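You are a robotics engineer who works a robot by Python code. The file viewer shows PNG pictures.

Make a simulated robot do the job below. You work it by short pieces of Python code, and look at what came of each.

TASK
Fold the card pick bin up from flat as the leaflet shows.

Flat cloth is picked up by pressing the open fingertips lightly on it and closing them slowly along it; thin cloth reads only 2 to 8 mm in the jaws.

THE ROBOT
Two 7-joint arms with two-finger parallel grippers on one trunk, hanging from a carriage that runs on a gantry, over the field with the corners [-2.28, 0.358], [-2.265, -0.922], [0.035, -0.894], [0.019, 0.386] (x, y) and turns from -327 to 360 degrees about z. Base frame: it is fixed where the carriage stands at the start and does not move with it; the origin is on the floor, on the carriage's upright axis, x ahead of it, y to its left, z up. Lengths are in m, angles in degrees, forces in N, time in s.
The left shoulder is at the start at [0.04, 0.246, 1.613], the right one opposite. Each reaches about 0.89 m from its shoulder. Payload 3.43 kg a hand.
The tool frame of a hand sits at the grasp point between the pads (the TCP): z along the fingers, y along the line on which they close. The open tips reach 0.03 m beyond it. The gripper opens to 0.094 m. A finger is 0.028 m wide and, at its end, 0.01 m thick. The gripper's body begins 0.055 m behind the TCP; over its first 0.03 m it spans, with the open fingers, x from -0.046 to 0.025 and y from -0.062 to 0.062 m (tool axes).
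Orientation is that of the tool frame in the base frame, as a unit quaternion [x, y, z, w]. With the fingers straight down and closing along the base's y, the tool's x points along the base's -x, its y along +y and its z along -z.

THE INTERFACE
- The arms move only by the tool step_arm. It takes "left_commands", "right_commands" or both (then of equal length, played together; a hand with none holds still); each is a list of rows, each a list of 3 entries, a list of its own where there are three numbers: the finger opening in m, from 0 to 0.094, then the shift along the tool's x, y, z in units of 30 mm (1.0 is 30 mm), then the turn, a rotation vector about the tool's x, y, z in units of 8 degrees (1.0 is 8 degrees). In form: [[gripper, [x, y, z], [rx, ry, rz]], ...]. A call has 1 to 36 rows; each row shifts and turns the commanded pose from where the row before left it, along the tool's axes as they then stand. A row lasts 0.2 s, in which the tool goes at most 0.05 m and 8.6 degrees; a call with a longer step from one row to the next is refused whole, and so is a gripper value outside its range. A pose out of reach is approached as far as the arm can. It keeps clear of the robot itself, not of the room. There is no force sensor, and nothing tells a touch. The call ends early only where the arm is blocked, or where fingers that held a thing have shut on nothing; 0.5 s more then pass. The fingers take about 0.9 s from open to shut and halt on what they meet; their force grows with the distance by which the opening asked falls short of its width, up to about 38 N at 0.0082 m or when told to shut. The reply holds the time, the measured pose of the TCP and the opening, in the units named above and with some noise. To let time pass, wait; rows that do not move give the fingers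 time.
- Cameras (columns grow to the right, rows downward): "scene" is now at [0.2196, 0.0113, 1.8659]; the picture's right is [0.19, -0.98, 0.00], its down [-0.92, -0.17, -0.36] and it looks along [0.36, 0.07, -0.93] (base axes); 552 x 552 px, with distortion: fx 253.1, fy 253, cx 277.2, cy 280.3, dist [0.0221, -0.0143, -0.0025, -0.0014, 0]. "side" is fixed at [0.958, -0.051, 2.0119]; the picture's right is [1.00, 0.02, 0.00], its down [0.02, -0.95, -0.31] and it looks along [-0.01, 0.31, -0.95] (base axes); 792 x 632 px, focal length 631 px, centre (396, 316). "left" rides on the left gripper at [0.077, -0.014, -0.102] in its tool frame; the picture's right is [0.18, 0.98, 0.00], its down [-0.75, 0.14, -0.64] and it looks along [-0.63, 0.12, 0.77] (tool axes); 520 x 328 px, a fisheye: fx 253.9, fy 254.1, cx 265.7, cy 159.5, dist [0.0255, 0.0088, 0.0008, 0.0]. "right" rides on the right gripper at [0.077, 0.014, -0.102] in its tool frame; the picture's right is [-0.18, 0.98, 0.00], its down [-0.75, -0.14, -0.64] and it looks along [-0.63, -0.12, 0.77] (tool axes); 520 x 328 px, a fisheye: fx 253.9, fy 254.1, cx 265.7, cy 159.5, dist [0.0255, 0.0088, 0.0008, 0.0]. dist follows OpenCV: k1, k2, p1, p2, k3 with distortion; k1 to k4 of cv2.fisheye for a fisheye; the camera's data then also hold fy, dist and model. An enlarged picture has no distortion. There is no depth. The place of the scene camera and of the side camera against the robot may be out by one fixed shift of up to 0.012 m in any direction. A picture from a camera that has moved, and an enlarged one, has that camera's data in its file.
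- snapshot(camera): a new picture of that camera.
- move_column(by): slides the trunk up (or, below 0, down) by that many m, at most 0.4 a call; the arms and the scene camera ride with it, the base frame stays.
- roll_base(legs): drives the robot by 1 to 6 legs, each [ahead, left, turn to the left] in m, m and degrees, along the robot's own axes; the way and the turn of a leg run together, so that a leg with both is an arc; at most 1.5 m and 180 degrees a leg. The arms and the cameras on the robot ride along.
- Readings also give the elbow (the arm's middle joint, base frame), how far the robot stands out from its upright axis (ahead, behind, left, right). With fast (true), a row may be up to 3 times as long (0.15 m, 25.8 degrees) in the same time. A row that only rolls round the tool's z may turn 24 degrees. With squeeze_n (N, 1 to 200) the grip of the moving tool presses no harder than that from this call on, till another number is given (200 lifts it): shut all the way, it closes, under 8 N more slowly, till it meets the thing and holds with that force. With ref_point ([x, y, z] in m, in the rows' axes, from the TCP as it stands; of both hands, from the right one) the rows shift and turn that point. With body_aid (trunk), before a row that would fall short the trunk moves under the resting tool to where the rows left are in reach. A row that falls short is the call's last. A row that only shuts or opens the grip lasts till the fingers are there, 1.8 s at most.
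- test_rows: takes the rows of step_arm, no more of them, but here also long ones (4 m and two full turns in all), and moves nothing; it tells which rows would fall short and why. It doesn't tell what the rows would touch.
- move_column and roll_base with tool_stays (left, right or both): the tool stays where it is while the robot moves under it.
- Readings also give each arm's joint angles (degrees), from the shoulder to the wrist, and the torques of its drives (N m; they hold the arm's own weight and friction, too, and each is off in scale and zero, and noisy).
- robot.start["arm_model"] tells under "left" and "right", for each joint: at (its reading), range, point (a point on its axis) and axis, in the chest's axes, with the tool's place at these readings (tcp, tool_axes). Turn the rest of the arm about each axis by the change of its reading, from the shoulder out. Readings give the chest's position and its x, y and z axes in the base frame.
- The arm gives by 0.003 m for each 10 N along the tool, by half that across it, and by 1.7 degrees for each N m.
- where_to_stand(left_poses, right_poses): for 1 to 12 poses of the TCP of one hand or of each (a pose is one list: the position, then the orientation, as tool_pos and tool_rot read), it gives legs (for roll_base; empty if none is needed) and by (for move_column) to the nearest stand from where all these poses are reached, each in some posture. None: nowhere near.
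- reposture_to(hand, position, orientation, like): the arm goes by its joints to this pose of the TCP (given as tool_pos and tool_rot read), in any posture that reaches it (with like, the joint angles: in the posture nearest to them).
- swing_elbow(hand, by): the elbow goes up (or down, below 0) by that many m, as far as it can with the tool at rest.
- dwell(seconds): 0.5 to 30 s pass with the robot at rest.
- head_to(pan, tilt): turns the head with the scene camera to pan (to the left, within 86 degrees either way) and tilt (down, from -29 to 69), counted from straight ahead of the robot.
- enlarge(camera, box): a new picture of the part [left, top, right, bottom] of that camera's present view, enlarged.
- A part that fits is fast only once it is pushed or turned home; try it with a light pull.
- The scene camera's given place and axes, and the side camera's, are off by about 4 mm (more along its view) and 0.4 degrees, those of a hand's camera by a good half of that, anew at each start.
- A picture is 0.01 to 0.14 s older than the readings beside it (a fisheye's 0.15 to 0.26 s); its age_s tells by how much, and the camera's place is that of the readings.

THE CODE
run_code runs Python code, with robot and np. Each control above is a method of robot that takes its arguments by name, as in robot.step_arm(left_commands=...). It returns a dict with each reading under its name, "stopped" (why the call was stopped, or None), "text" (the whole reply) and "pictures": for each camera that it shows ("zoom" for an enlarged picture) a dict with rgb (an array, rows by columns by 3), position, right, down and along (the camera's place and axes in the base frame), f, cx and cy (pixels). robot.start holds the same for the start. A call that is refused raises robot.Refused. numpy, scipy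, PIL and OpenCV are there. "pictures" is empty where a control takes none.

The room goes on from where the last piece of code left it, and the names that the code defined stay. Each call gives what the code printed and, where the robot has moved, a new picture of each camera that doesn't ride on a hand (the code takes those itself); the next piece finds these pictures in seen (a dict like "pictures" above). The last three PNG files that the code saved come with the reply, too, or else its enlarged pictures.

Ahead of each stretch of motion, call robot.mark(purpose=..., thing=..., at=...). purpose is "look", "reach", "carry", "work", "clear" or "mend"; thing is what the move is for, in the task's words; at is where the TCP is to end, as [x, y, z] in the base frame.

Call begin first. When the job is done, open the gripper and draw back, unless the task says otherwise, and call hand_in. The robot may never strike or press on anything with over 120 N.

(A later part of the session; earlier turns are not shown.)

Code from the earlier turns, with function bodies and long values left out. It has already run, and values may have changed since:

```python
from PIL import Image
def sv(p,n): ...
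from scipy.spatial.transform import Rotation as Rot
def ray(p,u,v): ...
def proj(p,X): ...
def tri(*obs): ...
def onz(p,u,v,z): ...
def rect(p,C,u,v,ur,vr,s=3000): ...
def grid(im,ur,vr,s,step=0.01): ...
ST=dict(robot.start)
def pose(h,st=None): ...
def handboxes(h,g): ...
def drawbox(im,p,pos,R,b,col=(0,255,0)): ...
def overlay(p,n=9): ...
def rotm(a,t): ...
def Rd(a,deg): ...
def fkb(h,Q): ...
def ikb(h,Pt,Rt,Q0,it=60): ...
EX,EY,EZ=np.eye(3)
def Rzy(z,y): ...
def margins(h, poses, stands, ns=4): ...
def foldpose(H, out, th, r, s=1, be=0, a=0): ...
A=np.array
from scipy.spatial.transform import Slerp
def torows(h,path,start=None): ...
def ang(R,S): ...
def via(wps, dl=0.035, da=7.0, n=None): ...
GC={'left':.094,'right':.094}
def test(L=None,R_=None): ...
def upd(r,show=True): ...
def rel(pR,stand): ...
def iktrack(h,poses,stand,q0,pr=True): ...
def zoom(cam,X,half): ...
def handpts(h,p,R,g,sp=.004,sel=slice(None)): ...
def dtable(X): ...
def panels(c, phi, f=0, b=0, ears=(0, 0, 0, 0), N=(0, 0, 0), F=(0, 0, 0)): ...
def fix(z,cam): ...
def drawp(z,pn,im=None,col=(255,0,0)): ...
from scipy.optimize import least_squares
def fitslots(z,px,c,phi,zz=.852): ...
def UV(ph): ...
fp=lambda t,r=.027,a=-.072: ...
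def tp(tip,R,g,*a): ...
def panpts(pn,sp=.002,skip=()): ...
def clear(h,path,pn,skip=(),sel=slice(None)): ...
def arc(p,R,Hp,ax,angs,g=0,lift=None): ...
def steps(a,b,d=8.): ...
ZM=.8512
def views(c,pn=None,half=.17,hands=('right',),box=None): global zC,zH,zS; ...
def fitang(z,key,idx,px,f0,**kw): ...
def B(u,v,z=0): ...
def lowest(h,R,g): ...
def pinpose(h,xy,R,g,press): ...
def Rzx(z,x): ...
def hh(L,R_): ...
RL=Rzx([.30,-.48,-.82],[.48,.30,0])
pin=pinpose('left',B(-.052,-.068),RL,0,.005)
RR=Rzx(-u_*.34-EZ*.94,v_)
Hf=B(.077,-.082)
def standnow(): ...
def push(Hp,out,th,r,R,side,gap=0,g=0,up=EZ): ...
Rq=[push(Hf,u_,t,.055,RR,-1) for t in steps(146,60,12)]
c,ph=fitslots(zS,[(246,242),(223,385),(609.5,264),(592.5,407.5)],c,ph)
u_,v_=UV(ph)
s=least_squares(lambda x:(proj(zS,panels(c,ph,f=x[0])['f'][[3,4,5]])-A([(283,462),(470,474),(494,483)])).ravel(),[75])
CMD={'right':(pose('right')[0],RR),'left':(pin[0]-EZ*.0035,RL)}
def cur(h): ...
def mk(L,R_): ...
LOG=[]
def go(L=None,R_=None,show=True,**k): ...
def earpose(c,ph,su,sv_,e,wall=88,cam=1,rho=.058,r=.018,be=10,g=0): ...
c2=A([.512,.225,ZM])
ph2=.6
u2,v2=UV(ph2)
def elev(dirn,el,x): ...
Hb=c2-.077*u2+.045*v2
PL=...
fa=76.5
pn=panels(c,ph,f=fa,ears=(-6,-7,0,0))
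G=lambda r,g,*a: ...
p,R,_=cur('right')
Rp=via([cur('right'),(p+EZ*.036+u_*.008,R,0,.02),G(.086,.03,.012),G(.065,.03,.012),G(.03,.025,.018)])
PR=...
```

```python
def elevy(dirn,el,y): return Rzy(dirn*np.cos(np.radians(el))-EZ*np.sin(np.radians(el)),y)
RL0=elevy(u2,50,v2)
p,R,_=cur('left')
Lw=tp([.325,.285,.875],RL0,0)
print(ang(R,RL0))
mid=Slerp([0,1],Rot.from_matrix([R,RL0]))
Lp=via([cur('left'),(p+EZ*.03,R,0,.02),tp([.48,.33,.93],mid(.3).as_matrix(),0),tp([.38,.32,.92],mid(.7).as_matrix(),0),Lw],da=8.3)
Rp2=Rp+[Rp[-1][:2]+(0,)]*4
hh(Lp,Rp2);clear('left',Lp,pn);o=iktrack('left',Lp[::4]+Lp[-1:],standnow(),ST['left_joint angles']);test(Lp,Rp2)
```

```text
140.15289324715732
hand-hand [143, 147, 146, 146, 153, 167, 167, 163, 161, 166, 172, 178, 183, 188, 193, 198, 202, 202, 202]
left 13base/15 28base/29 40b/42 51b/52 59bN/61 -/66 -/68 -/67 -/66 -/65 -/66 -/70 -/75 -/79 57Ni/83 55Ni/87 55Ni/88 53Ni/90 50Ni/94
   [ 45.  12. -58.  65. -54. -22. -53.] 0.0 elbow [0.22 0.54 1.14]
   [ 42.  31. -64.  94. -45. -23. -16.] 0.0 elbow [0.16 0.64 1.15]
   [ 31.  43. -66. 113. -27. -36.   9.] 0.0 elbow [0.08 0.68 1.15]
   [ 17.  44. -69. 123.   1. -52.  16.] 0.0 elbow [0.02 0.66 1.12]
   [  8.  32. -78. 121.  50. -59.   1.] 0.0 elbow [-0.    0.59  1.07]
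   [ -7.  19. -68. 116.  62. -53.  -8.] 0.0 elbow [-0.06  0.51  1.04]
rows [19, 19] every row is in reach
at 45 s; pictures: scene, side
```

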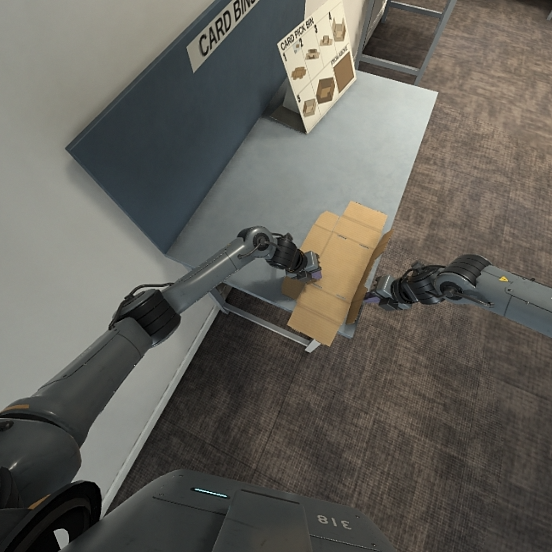

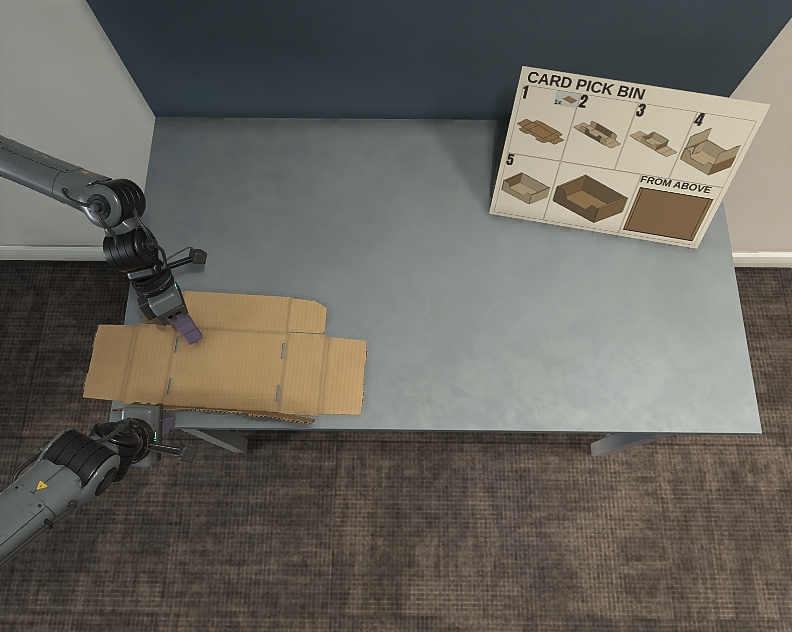

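```python
Lp=via([cur('left'),(p+EZ*.03,R,0,.02),tp([.49,.28,.92],Rzx([.42,-.22,-.88],mid(.3).as_matrix()[:,0]),0),tp([.39,.28,.915],Rzx([.55,-.04,-.83],mid(.7).as_matrix()[:,0]),0),Lw],da=8.3)
hh(Lp,Rp2);clear('left',Lp,pn);o=iktrack('left',Lp[::3]+Lp[-1:],standnow(),ST['left_joint angles'])
assert max(x[1][3][1] for x in o)<.665
robot.mark(purpose="reach",thing="front wall of the card pick bin",at=Rp[-1][0].tolist())
go(Lp,Rp2);views(c,pn,hands=('left','right'))
```

```text
hand-hand [143, 144, 134, 121, 109, 106, 106, 109, 109, 114, 118, 123, 128, 134, 141, 151, 163, 176, 190, 202]
left 13base/15 27base/28 37base/39 46base/48 54No/55 59No/60 -/62 -/62 -/61 59Ni/60 58Ni/59 57Ni/60 55Ni/63 54Ni/68 52Ni/73 51Ni/78 50Ni/80 50Ni/82 49Ni/87 50Ni/94
   [ 45.  12. -58.  65. -54. -22. -53.] 0.0 elbow [0.22 0.54 1.14]
   [ 48.  19. -67.  82. -52. -30. -21.] 0.0 elbow [0.22 0.58 1.16]
   [ 54.  23. -78.  97. -56. -41.  20.] 0.0 elbow [0.22 0.6  1.18]
   [ 54.  26. -84. 107. -52. -51.  48.] 0.0 elbow [0.21 0.62 1.18]
   [ 45.  27. -80. 113. -54. -65.  70.] 0.0 elbow [0.18 0.61 1.15]
   [ 36.  30. -82. 119. -32. -77.  72.] 0.0 elbow [0.13 0.62 1.12]
   [  56.   27. -118.  120.    1.  -79.   95.] 0.0 elbow [0.2  0.63 1.18]
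   [  61.   23. -127.  120.    5.  -81.  108.] 0.0 elbow [0.23 0.61 1.2 ]
t 49.5 base [0.0147, 0.1838, 14.9] chest [0.0168, 0.1853, 1.3669]
left [0.306, 0.2849, 0.9] g 0.0 q [58.0, 21.7, -132.8, 118.6, 41.2, -81.1, 76.9] tq [6.99, -2.51, 7.06, 6.57, 0.47, 0.15, 0.08] el [0.2216, 0.6011, 1.1777]
right [0.5446, 0.1264, 0.9093] g 0.0064 q [84.9, 40.5, -124.8, 103.7, -33.5, -28.0, -17.2] tq [18.26, 0.57, 7.87, 0.41, 0.69, -0.3, 0.04] el [0.4319, -0.1685, 1.3261]
 err left [0.3 0.1 2. ] mm [ 0.2 -0.1 -0.1]
 err right [ 0.3 -0.2  1.5] mm [ 0.7 -0.1  0.3]
at 50 s; pictures: scene, side, a.png, b.png, c.png
```

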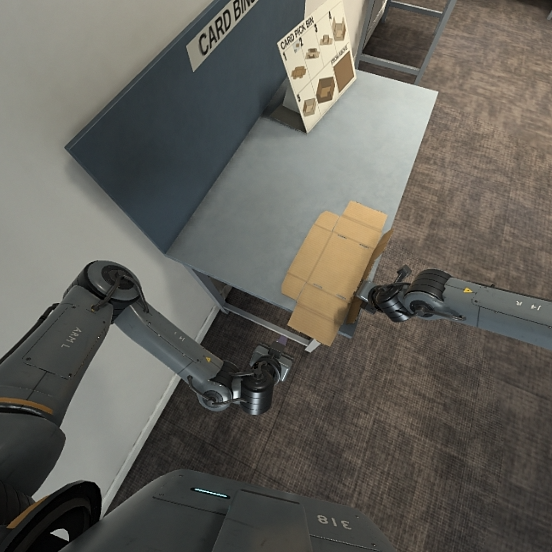

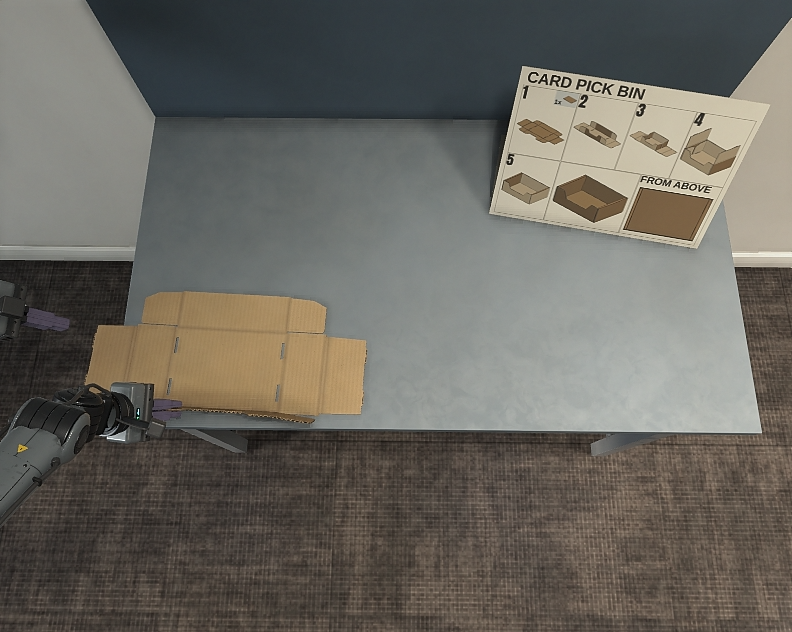

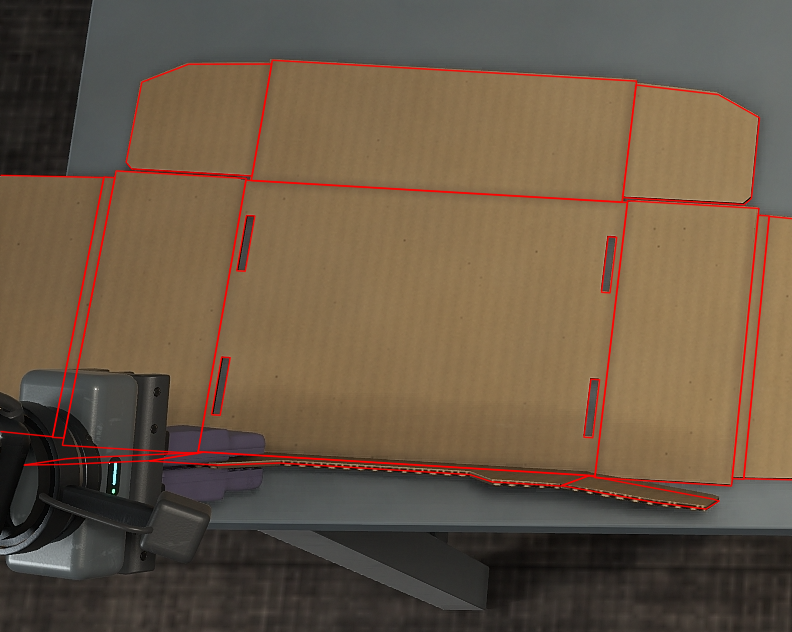

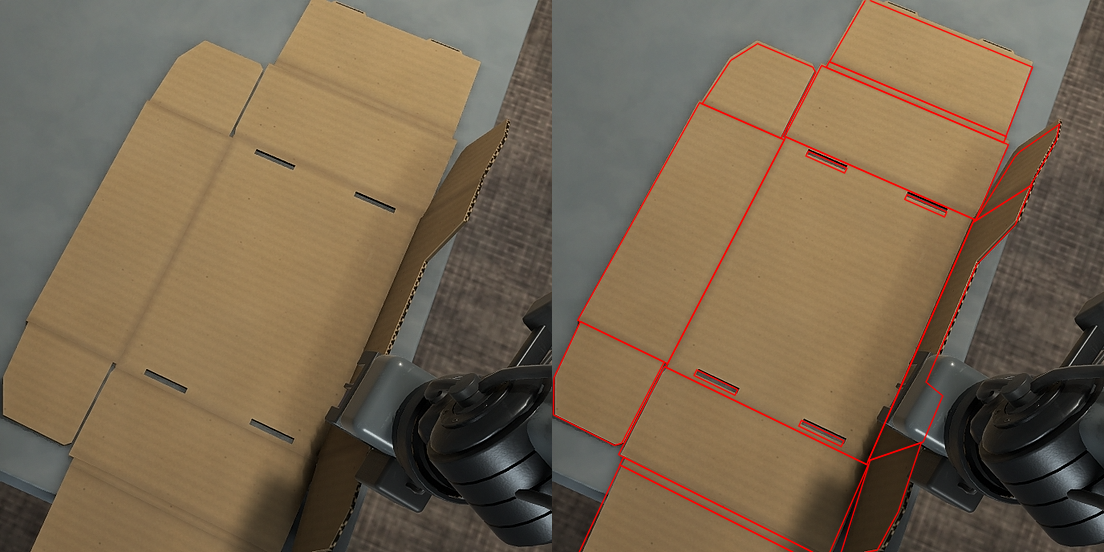

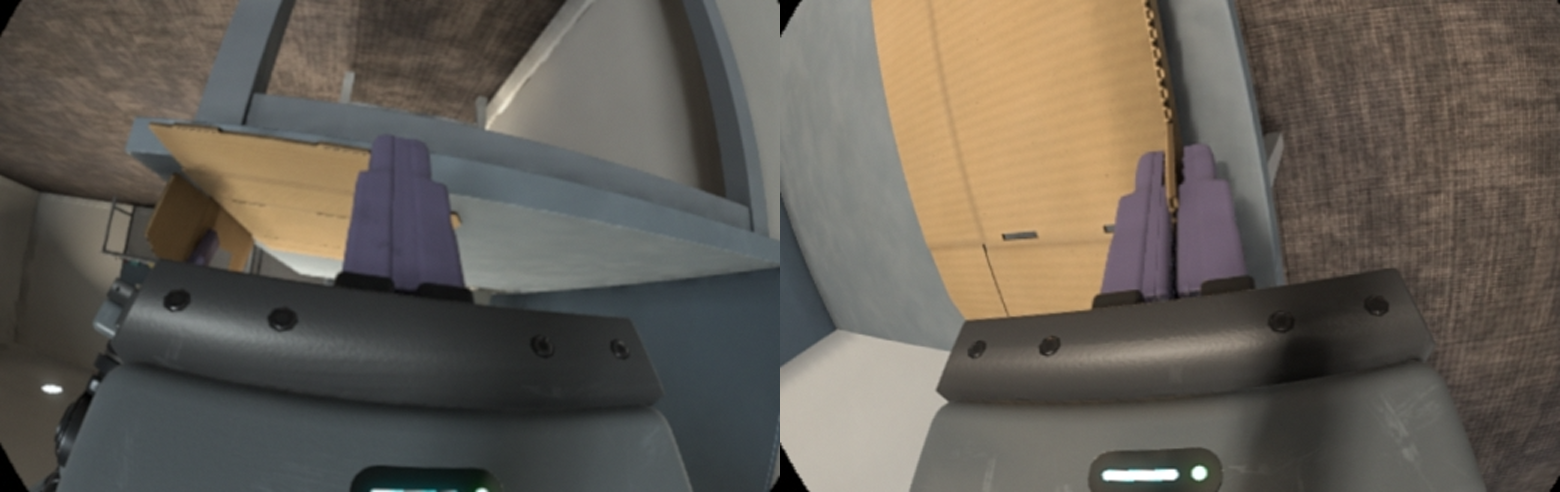

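```python
def carry(h,c0,ph0,c1,ph1,lift=.003,n=None,dz=0):
    p,R,g=cur(h);n=n or int(np.ceil(max(abs(ph1-ph0)/6.8,np.linalg.norm(c1-c0)/.02,3)));o=[]
    for i in range(1,n+1):
        s=i/n;s=.6*s+.4*(3*s*s-2*s**3);M=Rd(EZ,(ph1-ph0)*s)
        o.append((c0+(c1-c0)*s+M@(p-c0)+EZ*(lift if i<n else dz),M@R,g))
    return o
Rp=carry('right',c,ph,c2,ph2,lift=.004,dz=.0015)
hh([cur('left')],Rp);test(None,Rp)
robot.mark(purpose="carry",thing="card pick bin blank",at=Rp[-1][0].tolist())
go(None,Rp);c,ph=c2.copy(),ph2;u_,v_=UV(ph);pn=panels(c,ph,f=fa,ears=(-6,-7,0,0));views(c,pn,half=.2,hands=('left','right'))
```

```text
hand-hand [209, 218, 230, 239, 248, 257, 267, 276, 284, 287, 284, 281, 277, 274]
rows [14] every row is in reach
t 52.8 base [0.0147, 0.1838, 14.9] chest [0.0171, 0.185, 1.3689]
left [0.3059, 0.2848, 0.8999] g 0.0 q [57.9, 21.7, -132.8, 118.4, 41.1, -81.1, 76.9] tq [7.47, -1.3, 7.44, 7.07, 0.46, 0.25, 0.01] el [0.217, 0.6003, 1.181]
right [0.6028, 0.1435, 0.9122] g 0.0064 q [84.9, 26.4, -126.1, 64.6, -40.7, 32.9, -115.6] tq [23.31, 1.06, 7.46, -2.5, 0.53, 0.38, 0.07] el [0.4517, -0.089, 1.3214]
 err left [0.2 0.  1.9] mm [ 0.3 -0.1 -0. ]
 err right [-0.6 -0.2  2.9] mm [ 0.5 -0.   0.2]
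at 53 s; pictures: scene, side, a.png, b.png, c.png
```

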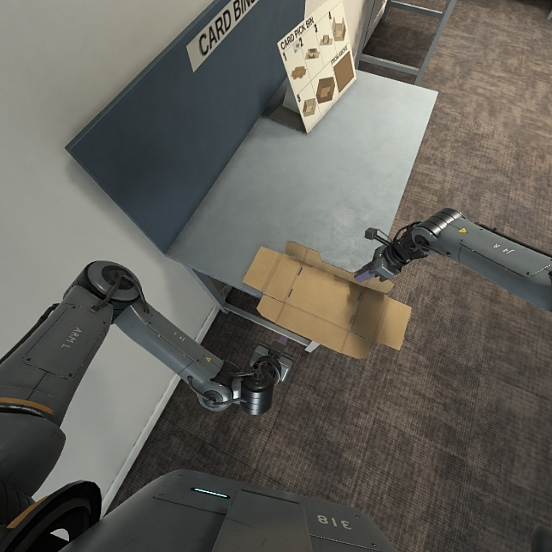

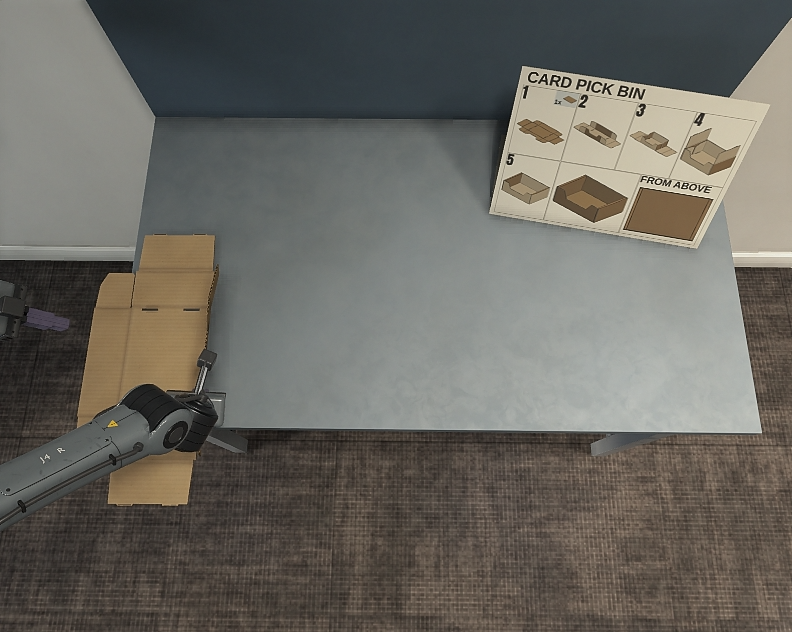

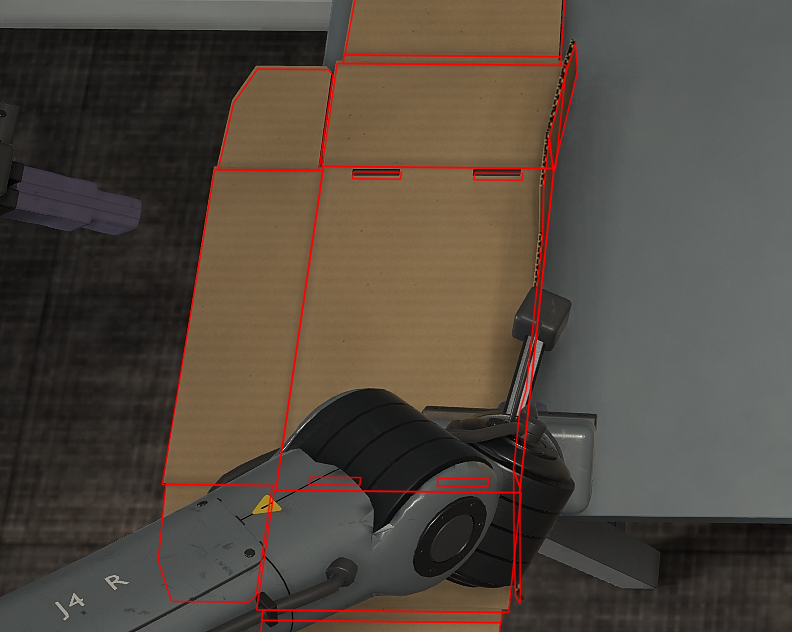

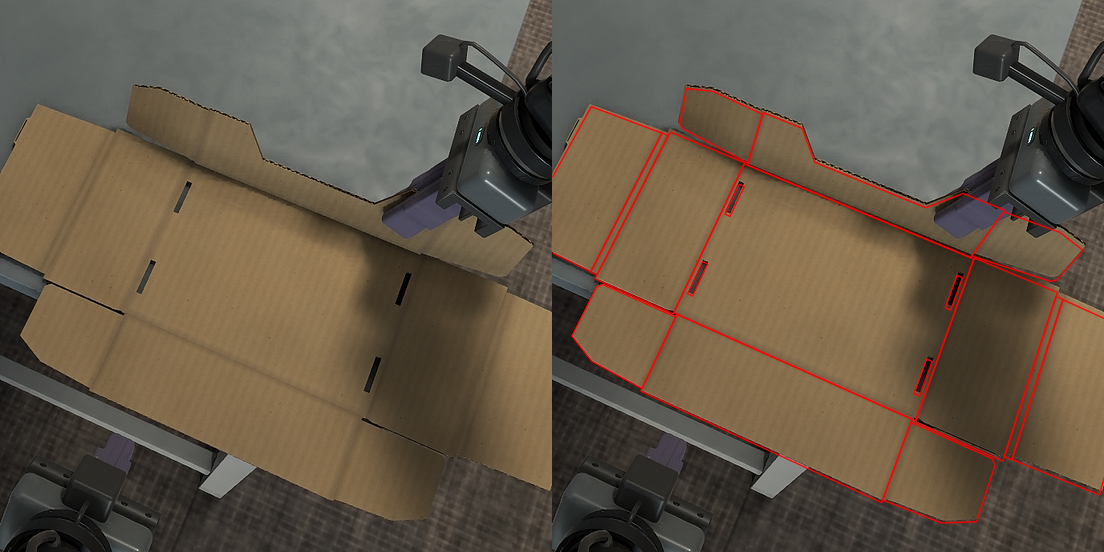

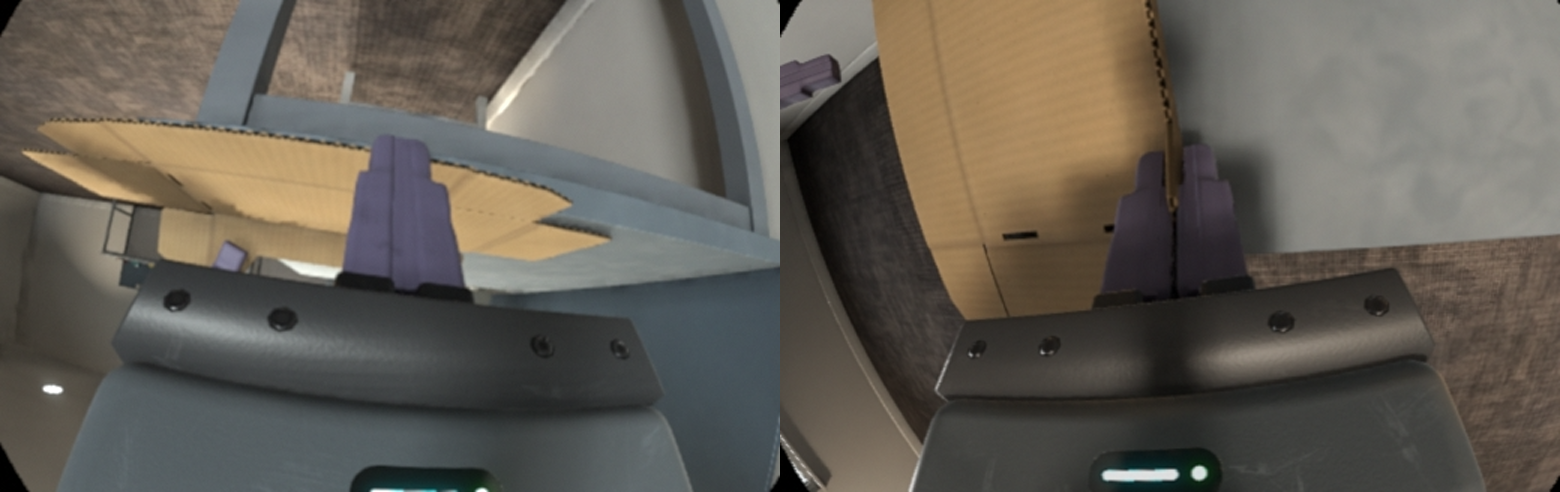

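```python
for h in CMD: CMD[h]=(CMD[h][0]+EZ*.002,CMD[h][1])
def pushx(Hp,out,th,el,ell=.016,L=.0723):
    R=elevy(-out,el,np.cross(EZ,-out));cs,sn=np.cos(np.radians(th)),np.sin(np.radians(th));d=cs*out+sn*EZ;n=-sn*out+cs*EZ
    if th<el: return (Hp+L*d-.0014*n-R@[-.014,0,.03-ell],R,0)
    return (Hp+(L-ell+.002-.002*np.radians(th-el))*d-.0034*n-R@[-.012,0,.028],R,0)
Hb=B(-.077,.055)
elf=lambda t:50+20*np.clip(t/150,0,1)
Lq=[pushx(Hb,-u_,t,elf(t)) for t in steps(-6,150,10)]
L0=pushx(Hb,-u_,-6,50)
Lp=via([cur('left'),(L0[0]-u_*.016+EZ*.004,L0[1],0,.012),(L0[0]-u_*.004,L0[1],0,.012)])
RP=Rzx(v_*.34-EZ*.94-u_*.05,u_)
pinR=pinpose('right',B(.018,-.045),RP,0,.007)
p,R,_=cur('right');p=p-EZ*.002
mid=Slerp([0,1],Rot.from_matrix([R,RP]))
Rp=[(p,R,0),(p,R,.024)]+via([(p,R,.024),tp(B(.093,-.035,.066),R,.024,.02),tp(B(.055,-.035,.068),mid(.35).as_matrix(),0),(pinR[0]+EZ*.014,RP,0),(*pinR,.007)],da=8.3)
clear('right',Rp,pn);clear('left',Lp,pn)
Lall=[cur('left')]*(len(Rp)-len(Lp))+Lp
hh(Lall+Lq,Rp);test(Lall+Lq,Rp)
for t in(0,30,60,90,120,150): clear('left',[pushx(Hb,-u_,t,elf(t))],panels(c,ph,f=fa,b=t))
clear('right',Rp[-1:],panels(c,ph,f=fa,b=150),skip=('base',))
```

```text
right 2f/24 11f/22 10f/41 15f/54 17f/58 12f/59 17f/61 29f/62 33f/61 33f/56 35f/48 37base/38 26base/28 17base/18 8base/9 1base/2 0base/-4
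left 32b/89 23b/84 17b/79 16b/73 15b/66 8b/55
hand-hand [274, 263, 263, 262, 263, 259, 247, 237, 230, 221, 213, 206, 198, 191, 185, 179, 169, 164, 163, 160, 157, 152, 142, 133, 125, 117, 110, 101, 92, 82, 73, 64, 56]
rows [33, 33] every row is in reach
left 2b/51
left 1b/49
left 1b/52
left 0b/47
left 1b/39
left 1b/21
right 20b/-4
at 53 s; pictures: scene, side
```

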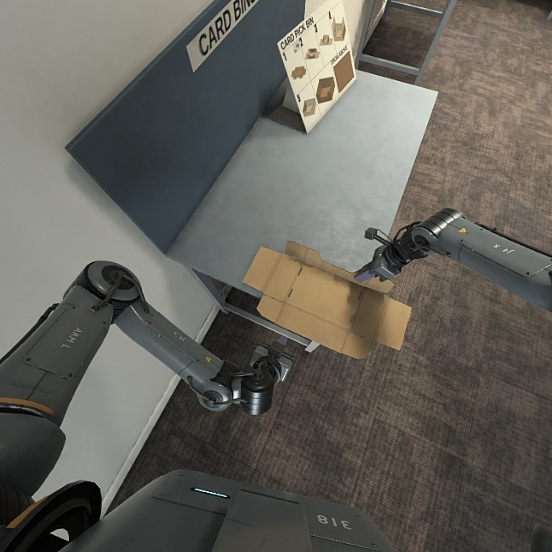

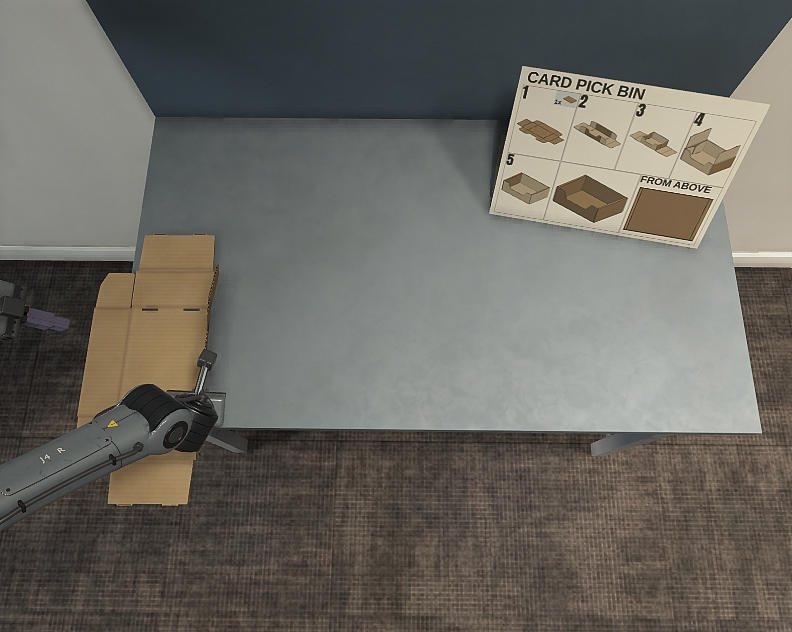

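```python
robot.mark(purpose="reach",thing="floor and back wall of the card pick bin",at=pinR[0].tolist())
go(Lall,Rp);views(c,pn,half=.2,hands=('left','right'))
```

```text
t 57.2 base [0.0147, 0.1838, 14.9] chest [0.0167, 0.1857, 1.3702]
left [0.3403, 0.278, 0.8424] g 0.0 q [45.6, 23.7, -118.9, 105.2, 30.1, -70.8, 75.6] tq [6.95, -1.91, 7.31, 7.42, 0.57, 0.21, -0.01] el [0.1759, 0.5968, 1.1361]
right [0.5326, 0.1703, 0.884] g 0.0 q [70.4, 36.7, -103.8, 84.6, -46.4, -0.2, -31.7] tq [16.91, 2.27, 6.06, -1.12, 0.7, -0.79, 0.09] el [0.4227, -0.1455, 1.2679]
 err left [ 1.3 -0.2 -1.6] mm [ 0.2 -0.1 -0.1]
 err right [0.5 0.3 5.3] mm [ 0.9 -0.1  0. ]
at 57 s; pictures: scene, side, a.png, b.png, c.png
```

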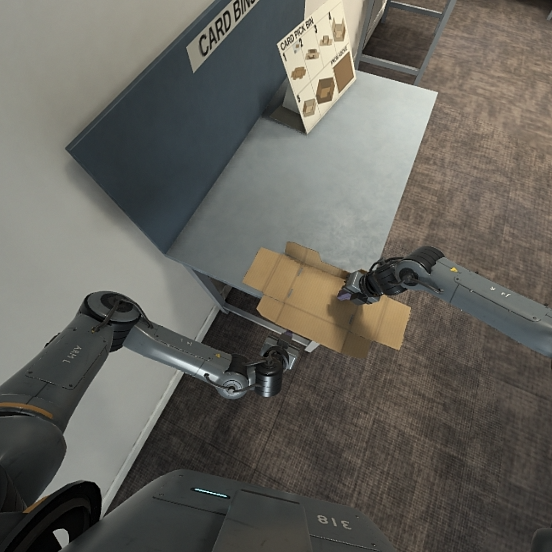

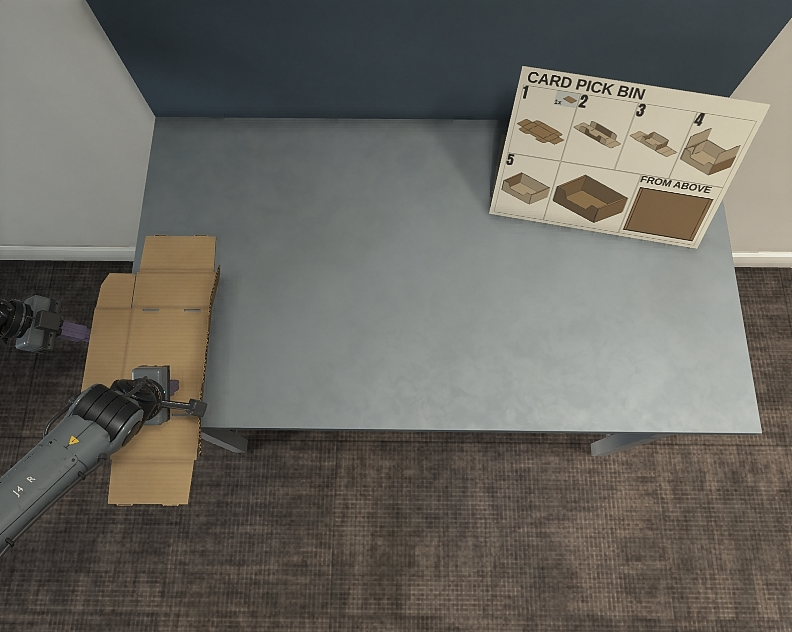

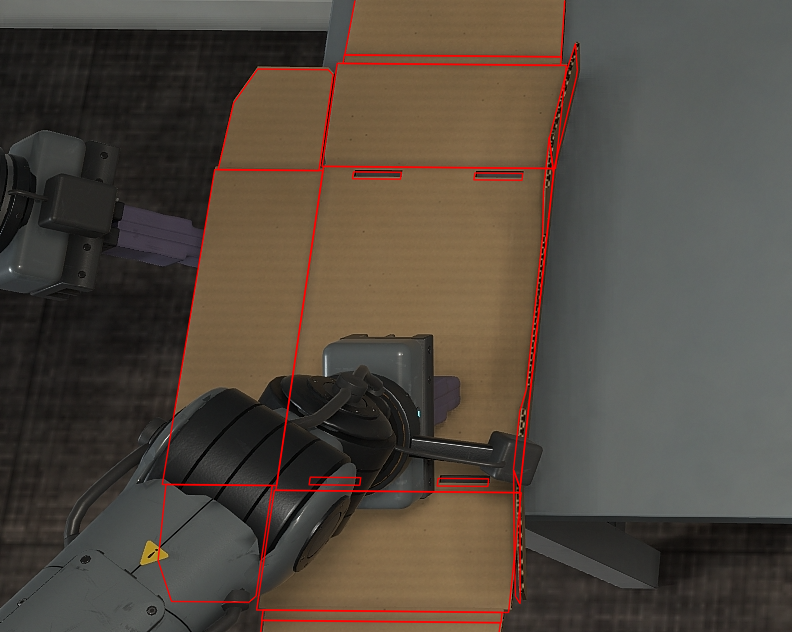

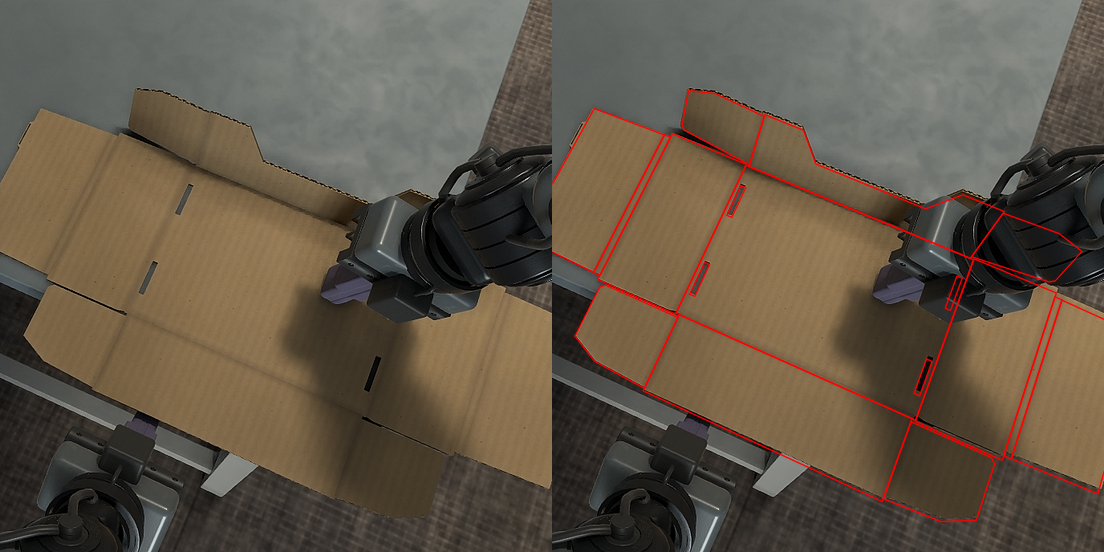

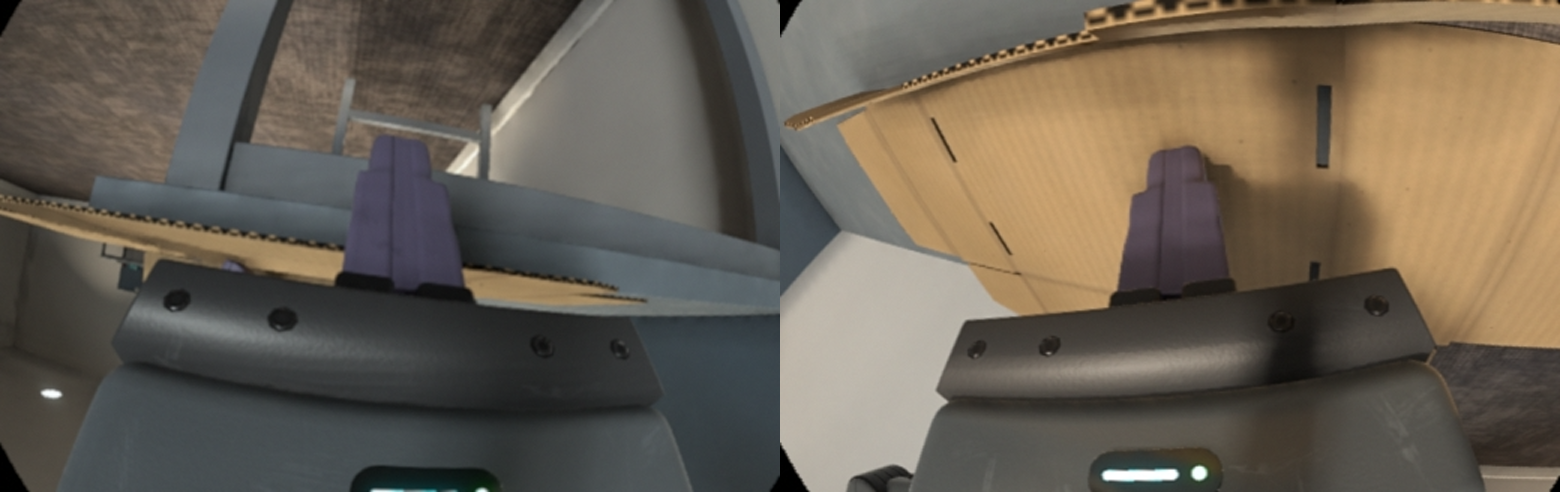

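```python
Lq=[pushx(Hb,-u_,t,elf(t)) for t in steps(-6,152,10)]
robot.mark(purpose="work",thing="back wall of the card pick bin",at=Lq[-1][0].tolist())
go(Lq,None);pn=panels(c,ph,f=fa,b=150,ears=(-6,-7,-18,-18));views(c,pn,half=.2,hands=('left','right'))
```

```text
t 60.7 base [0.0147, 0.1838, 14.9] chest [0.0169, 0.1857, 1.3699]
left [0.463, 0.279, 0.9048] g 0.0 q [12.6, 3.6, -41.4, 94.8, -15.6, -83.5, 43.9] tq [6.31, -4.93, 3.18, 6.6, 0.13, 0.07, 0.01] el [0.0875, 0.4586, 1.0414]
right [0.5361, 0.171, 0.8832] g 0.0 q [70.3, 36.7, -103.8, 84.5, -45.8, -0.6, -31.8] tq [14.37, 1.88, 4.62, 0.64, -0.63, 0.3, 0.05] el [0.4227, -0.1485, 1.2642]
 err left [ 2.1 -0.5  2.4] mm [-0.1 -0.5  0.1]
 err right [4.  1.  4.5] mm [ 1.1 -0.7 -0.2]
at 61 s; pictures: scene, side, a.png, b.png, c.png
```

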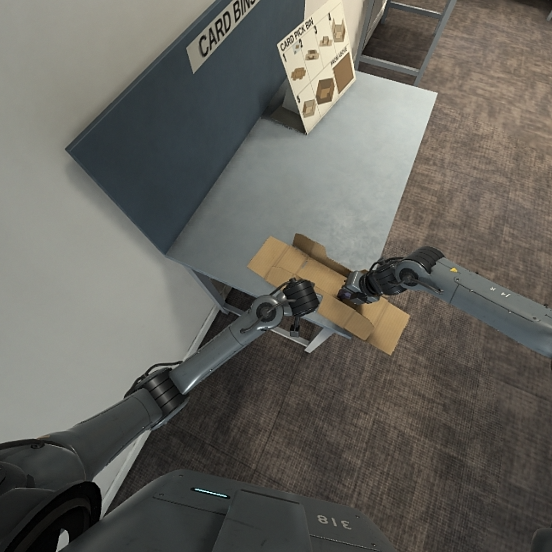

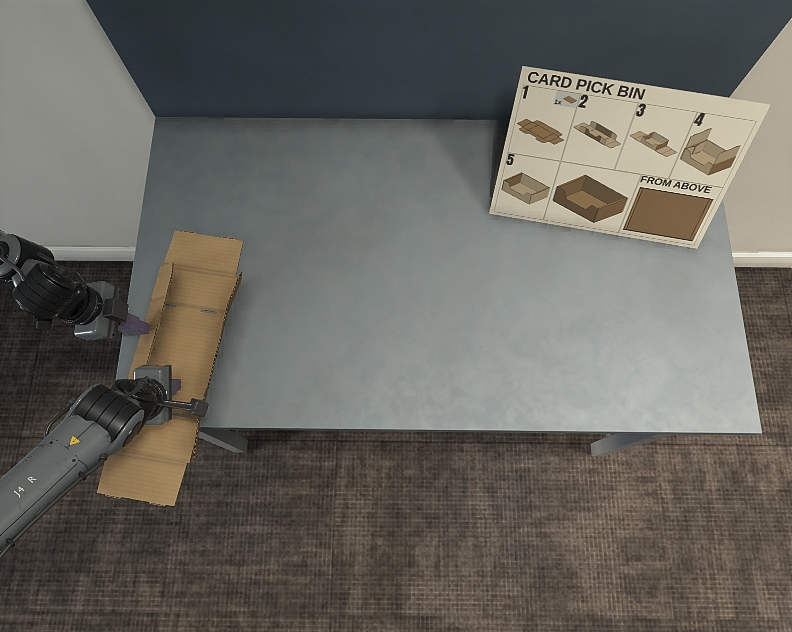

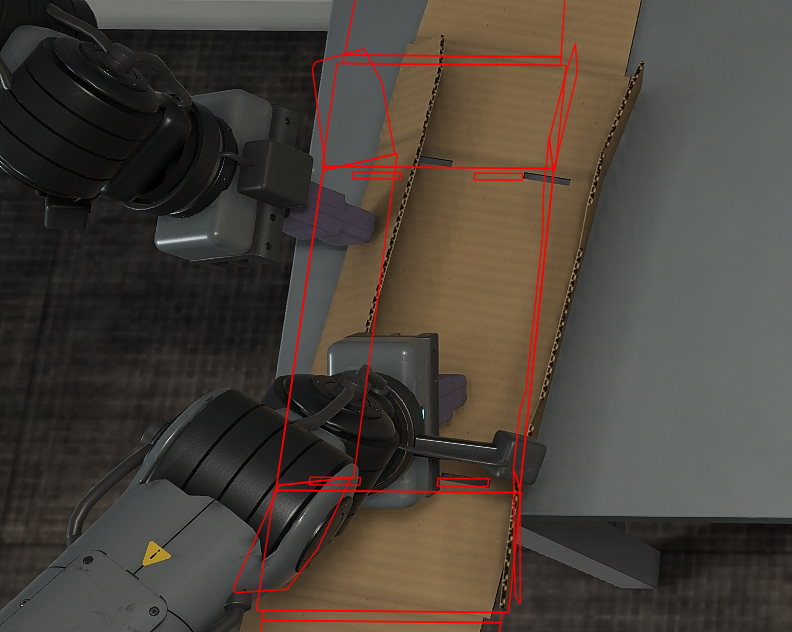

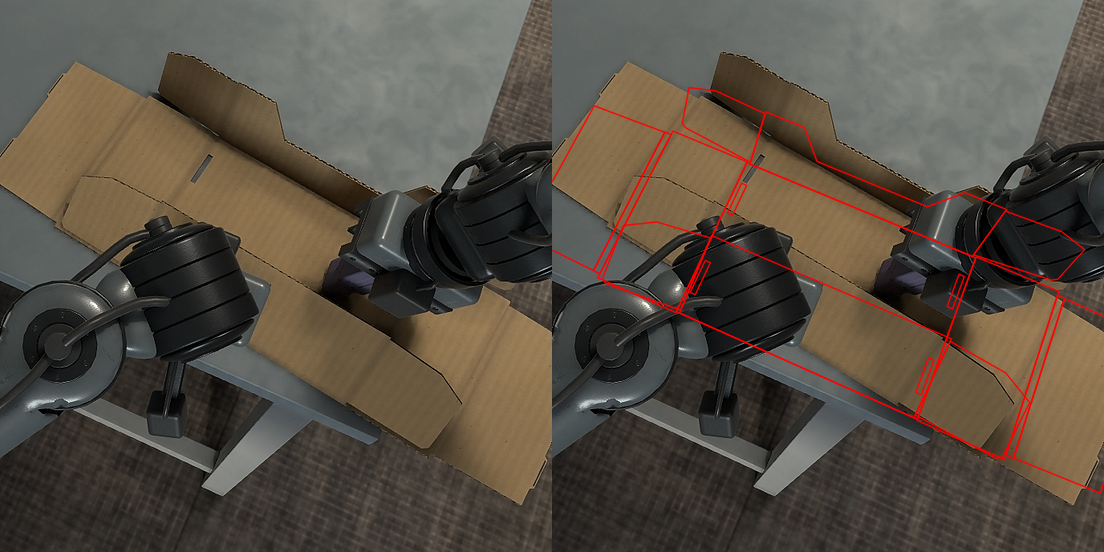

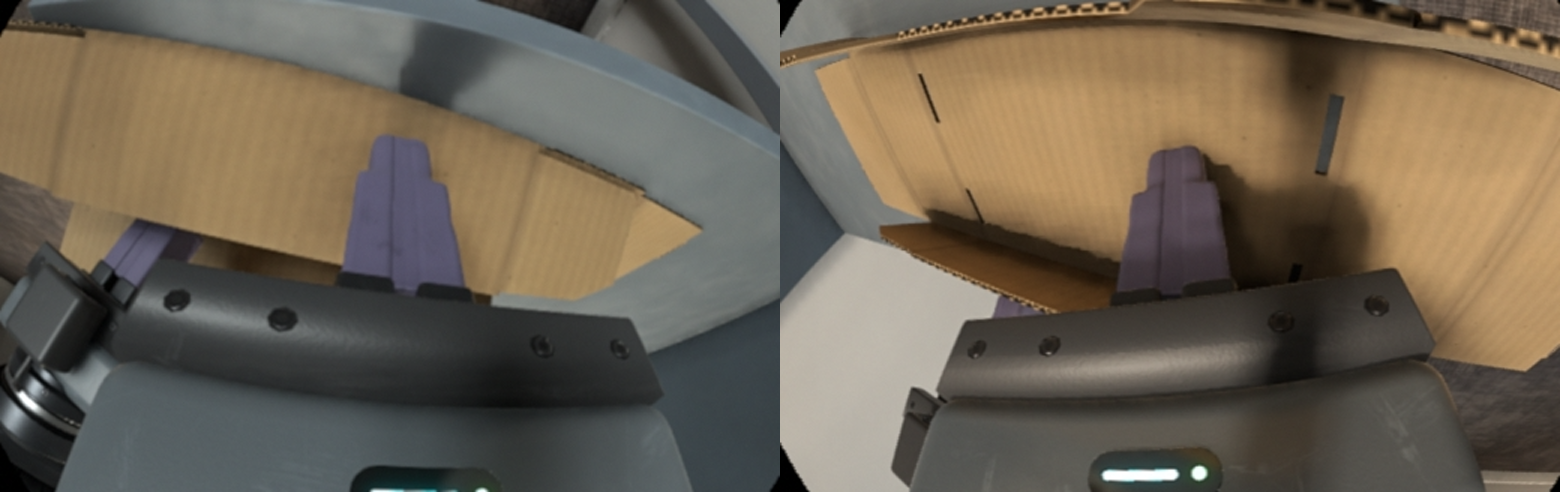

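```python
BX=dict(x=c[0],y=c[1],z=ZM,ph=ph,f=fa,b=140,fN=-6,fF=-7,bN=-8,bF=-8,N1=0,N2=0,F1=0,F2=0,rx=0,ry=0)
def model(D=None,**k):
    D={**(D or BX),**k};cc=A([D['x'],D['y'],D['z']])
    pn=panels(cc,D['ph'],D['f'],D['b'],(D['fN'],D['fF'],D['bN'],D['bF']),(D['N1'],D['N2']/2,D['N2']/2),(D['F1'],D['F2']/2,D['F2']/2))
    if D['rx'] or D['ry']:
        u,v=UV(D['ph']);M=Rd(u,D['rx'])@Rd(v,D['ry']);pn={k:(X-cc)@M.T+cc for k,X in pn.items()}
    return pn
def fit(obs,free,apply=True):
    # obs: (pic, panel, vertex | None (centre, top face) | (i,j) edge, px)
    def res(x):
        pn=model(**dict(zip(free,x)));o=[]
        for z,k,i,q in obs:
            sc=np.linalg.norm(pn[k].mean(0)-z['position'])/z['f']*1000
            if isinstance(i,tuple):
                o_,d=ray(z,*q);a,b=pn[k][list(i)];n=np.cross(b-a,d);o+=[1000*(a-o_)@n/np.linalg.norm(n)]
            else: o+=list((proj(z,pn[k].mean(0)+EZ*.0012 if i is None else pn[k][i])[0]-q)*sc)
        return A(o)
    s=least_squares(res,[BX[k] for k in free],x_scale=[.001 if k in 'xyz' else 1 for k in free]);D=dict(zip(free,s.x));print({k:round(float(x),4) for k,x in D.items()},'res mm',s.fun.round(1))
    if apply:
        global c,ph,u_,v_
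        BX.update(D);c=A([BX['x'],BX['y'],ZM]);ph=BX['ph'];u_,v_=UV(ph)
fit([(zS,'slot11',None,(547,178.5)),(zS,'slot-11',3,(452.5,160)),(zS,'fF',3,(642,62)),(zS,'fN',3,(503,607)),(zS,'b',2,(423,152)),(zS,'b',(1,2),(370,325)),(zS,'bF',3,(443,36)),(zS,'f',(3,4),(560,326))],['x','y','ph','b','bF'])
Image.fromarray(drawp(zS,model())).save('a.png');Image.fromarray(drawp(zC,model())).save('b.png')
p,R=pose('left');X=p+R@[-.012,0,.028]-B(-.077,0);print(X@u_,X@v_,X[2],np.hypot(X@u_,X[2]),np.degrees(np.arctan2(X[2],-X@u_)))
```

```text
{'x': 0.531, 'y': 0.2284, 'ph': -7.4432, 'b': 135.6806, 'bF': -0.1677} res mm [-0.6  1.7  0.1  3.1 -2.1 -0.3 -0.5  2.2  1.8 -9.8 -1.9 -1.   2.4 -0.8]
0.023843715691565834 0.044322619999785665 0.03157809547429147 0.039568913199173036 127.05540885700069
at 61 s; pictures: a.png, b.png
```

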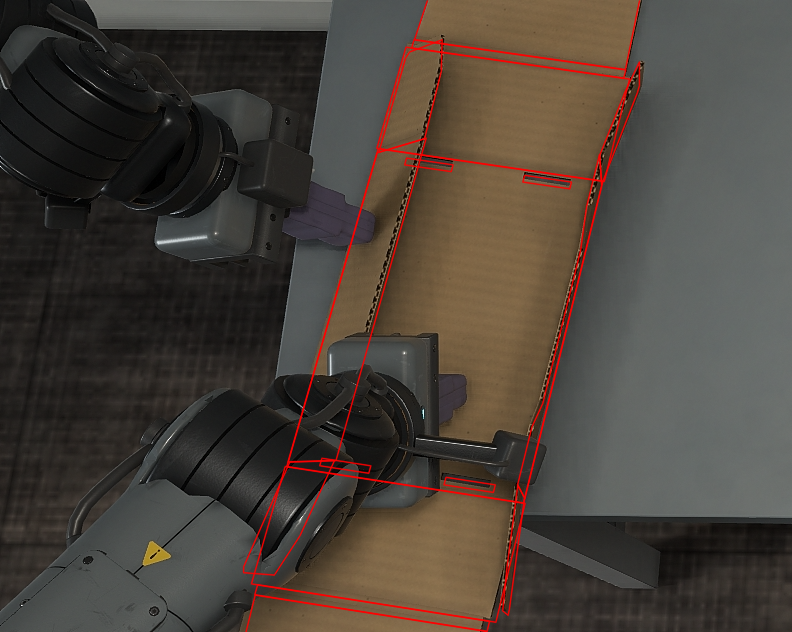

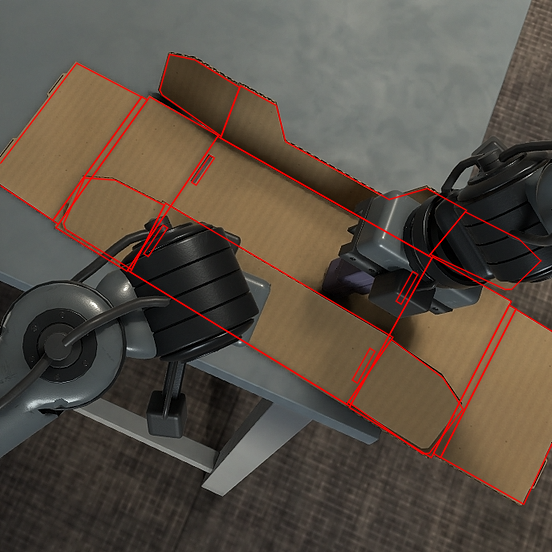

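```python
BX['y']+=.0015;c=A([BX['x'],BX['y'],ZM])
Hb=B(-.077,0);cp=A([-.012,0,.028])
def arcpt(w,cp,Hp,ax,angs):
    X=w[0]+w[1]@cp;return [(Hp+Rd(ax,t)@(X-Hp)-w[1]@cp,w[1],w[2]) for t in angs]
Lq=arcpt(cur('left'),cp,Hb,v_,[6,12,18,18,18])
print(Lq[-1][0]-cur('left')[0])
go(Lq,None);pn=model(b=150,bN=-18,bF=-18);views(c,pn,half=.2,hands=('left','right'))
```

```text
[ 0.0078 -0.001  -0.0081]
t 61.8 base [0.0147, 0.1838, 14.9] chest [0.0168, 0.1853, 1.3717]
left [0.4673, 0.2785, 0.8999] g 0.0 q [13.5, 3.4, -41.9, 93.0, -15.2, -82.4, 44.0] tq [6.16, -3.66, 3.35, 3.03, 0.35, 0.86, 0.11] el [0.09, 0.458, 1.044]
right [0.5361, 0.171, 0.8831] g 0.0 q [70.4, 36.7, -103.8, 84.5, -45.8, -0.7, -31.9] tq [13.61, 0.91, 4.33, 1.75, -0.76, 0.69, 0.13] el [0.4249, -0.1476, 1.2667]
 err left [-1.5  0.1  5.6] mm [-0.  -0.5  0.3]
 err right [4.  1.  4.4] mm [ 1.  -1.  -0.1]
at 62 s; pictures: scene, side, a.png, b.png, c.png
```

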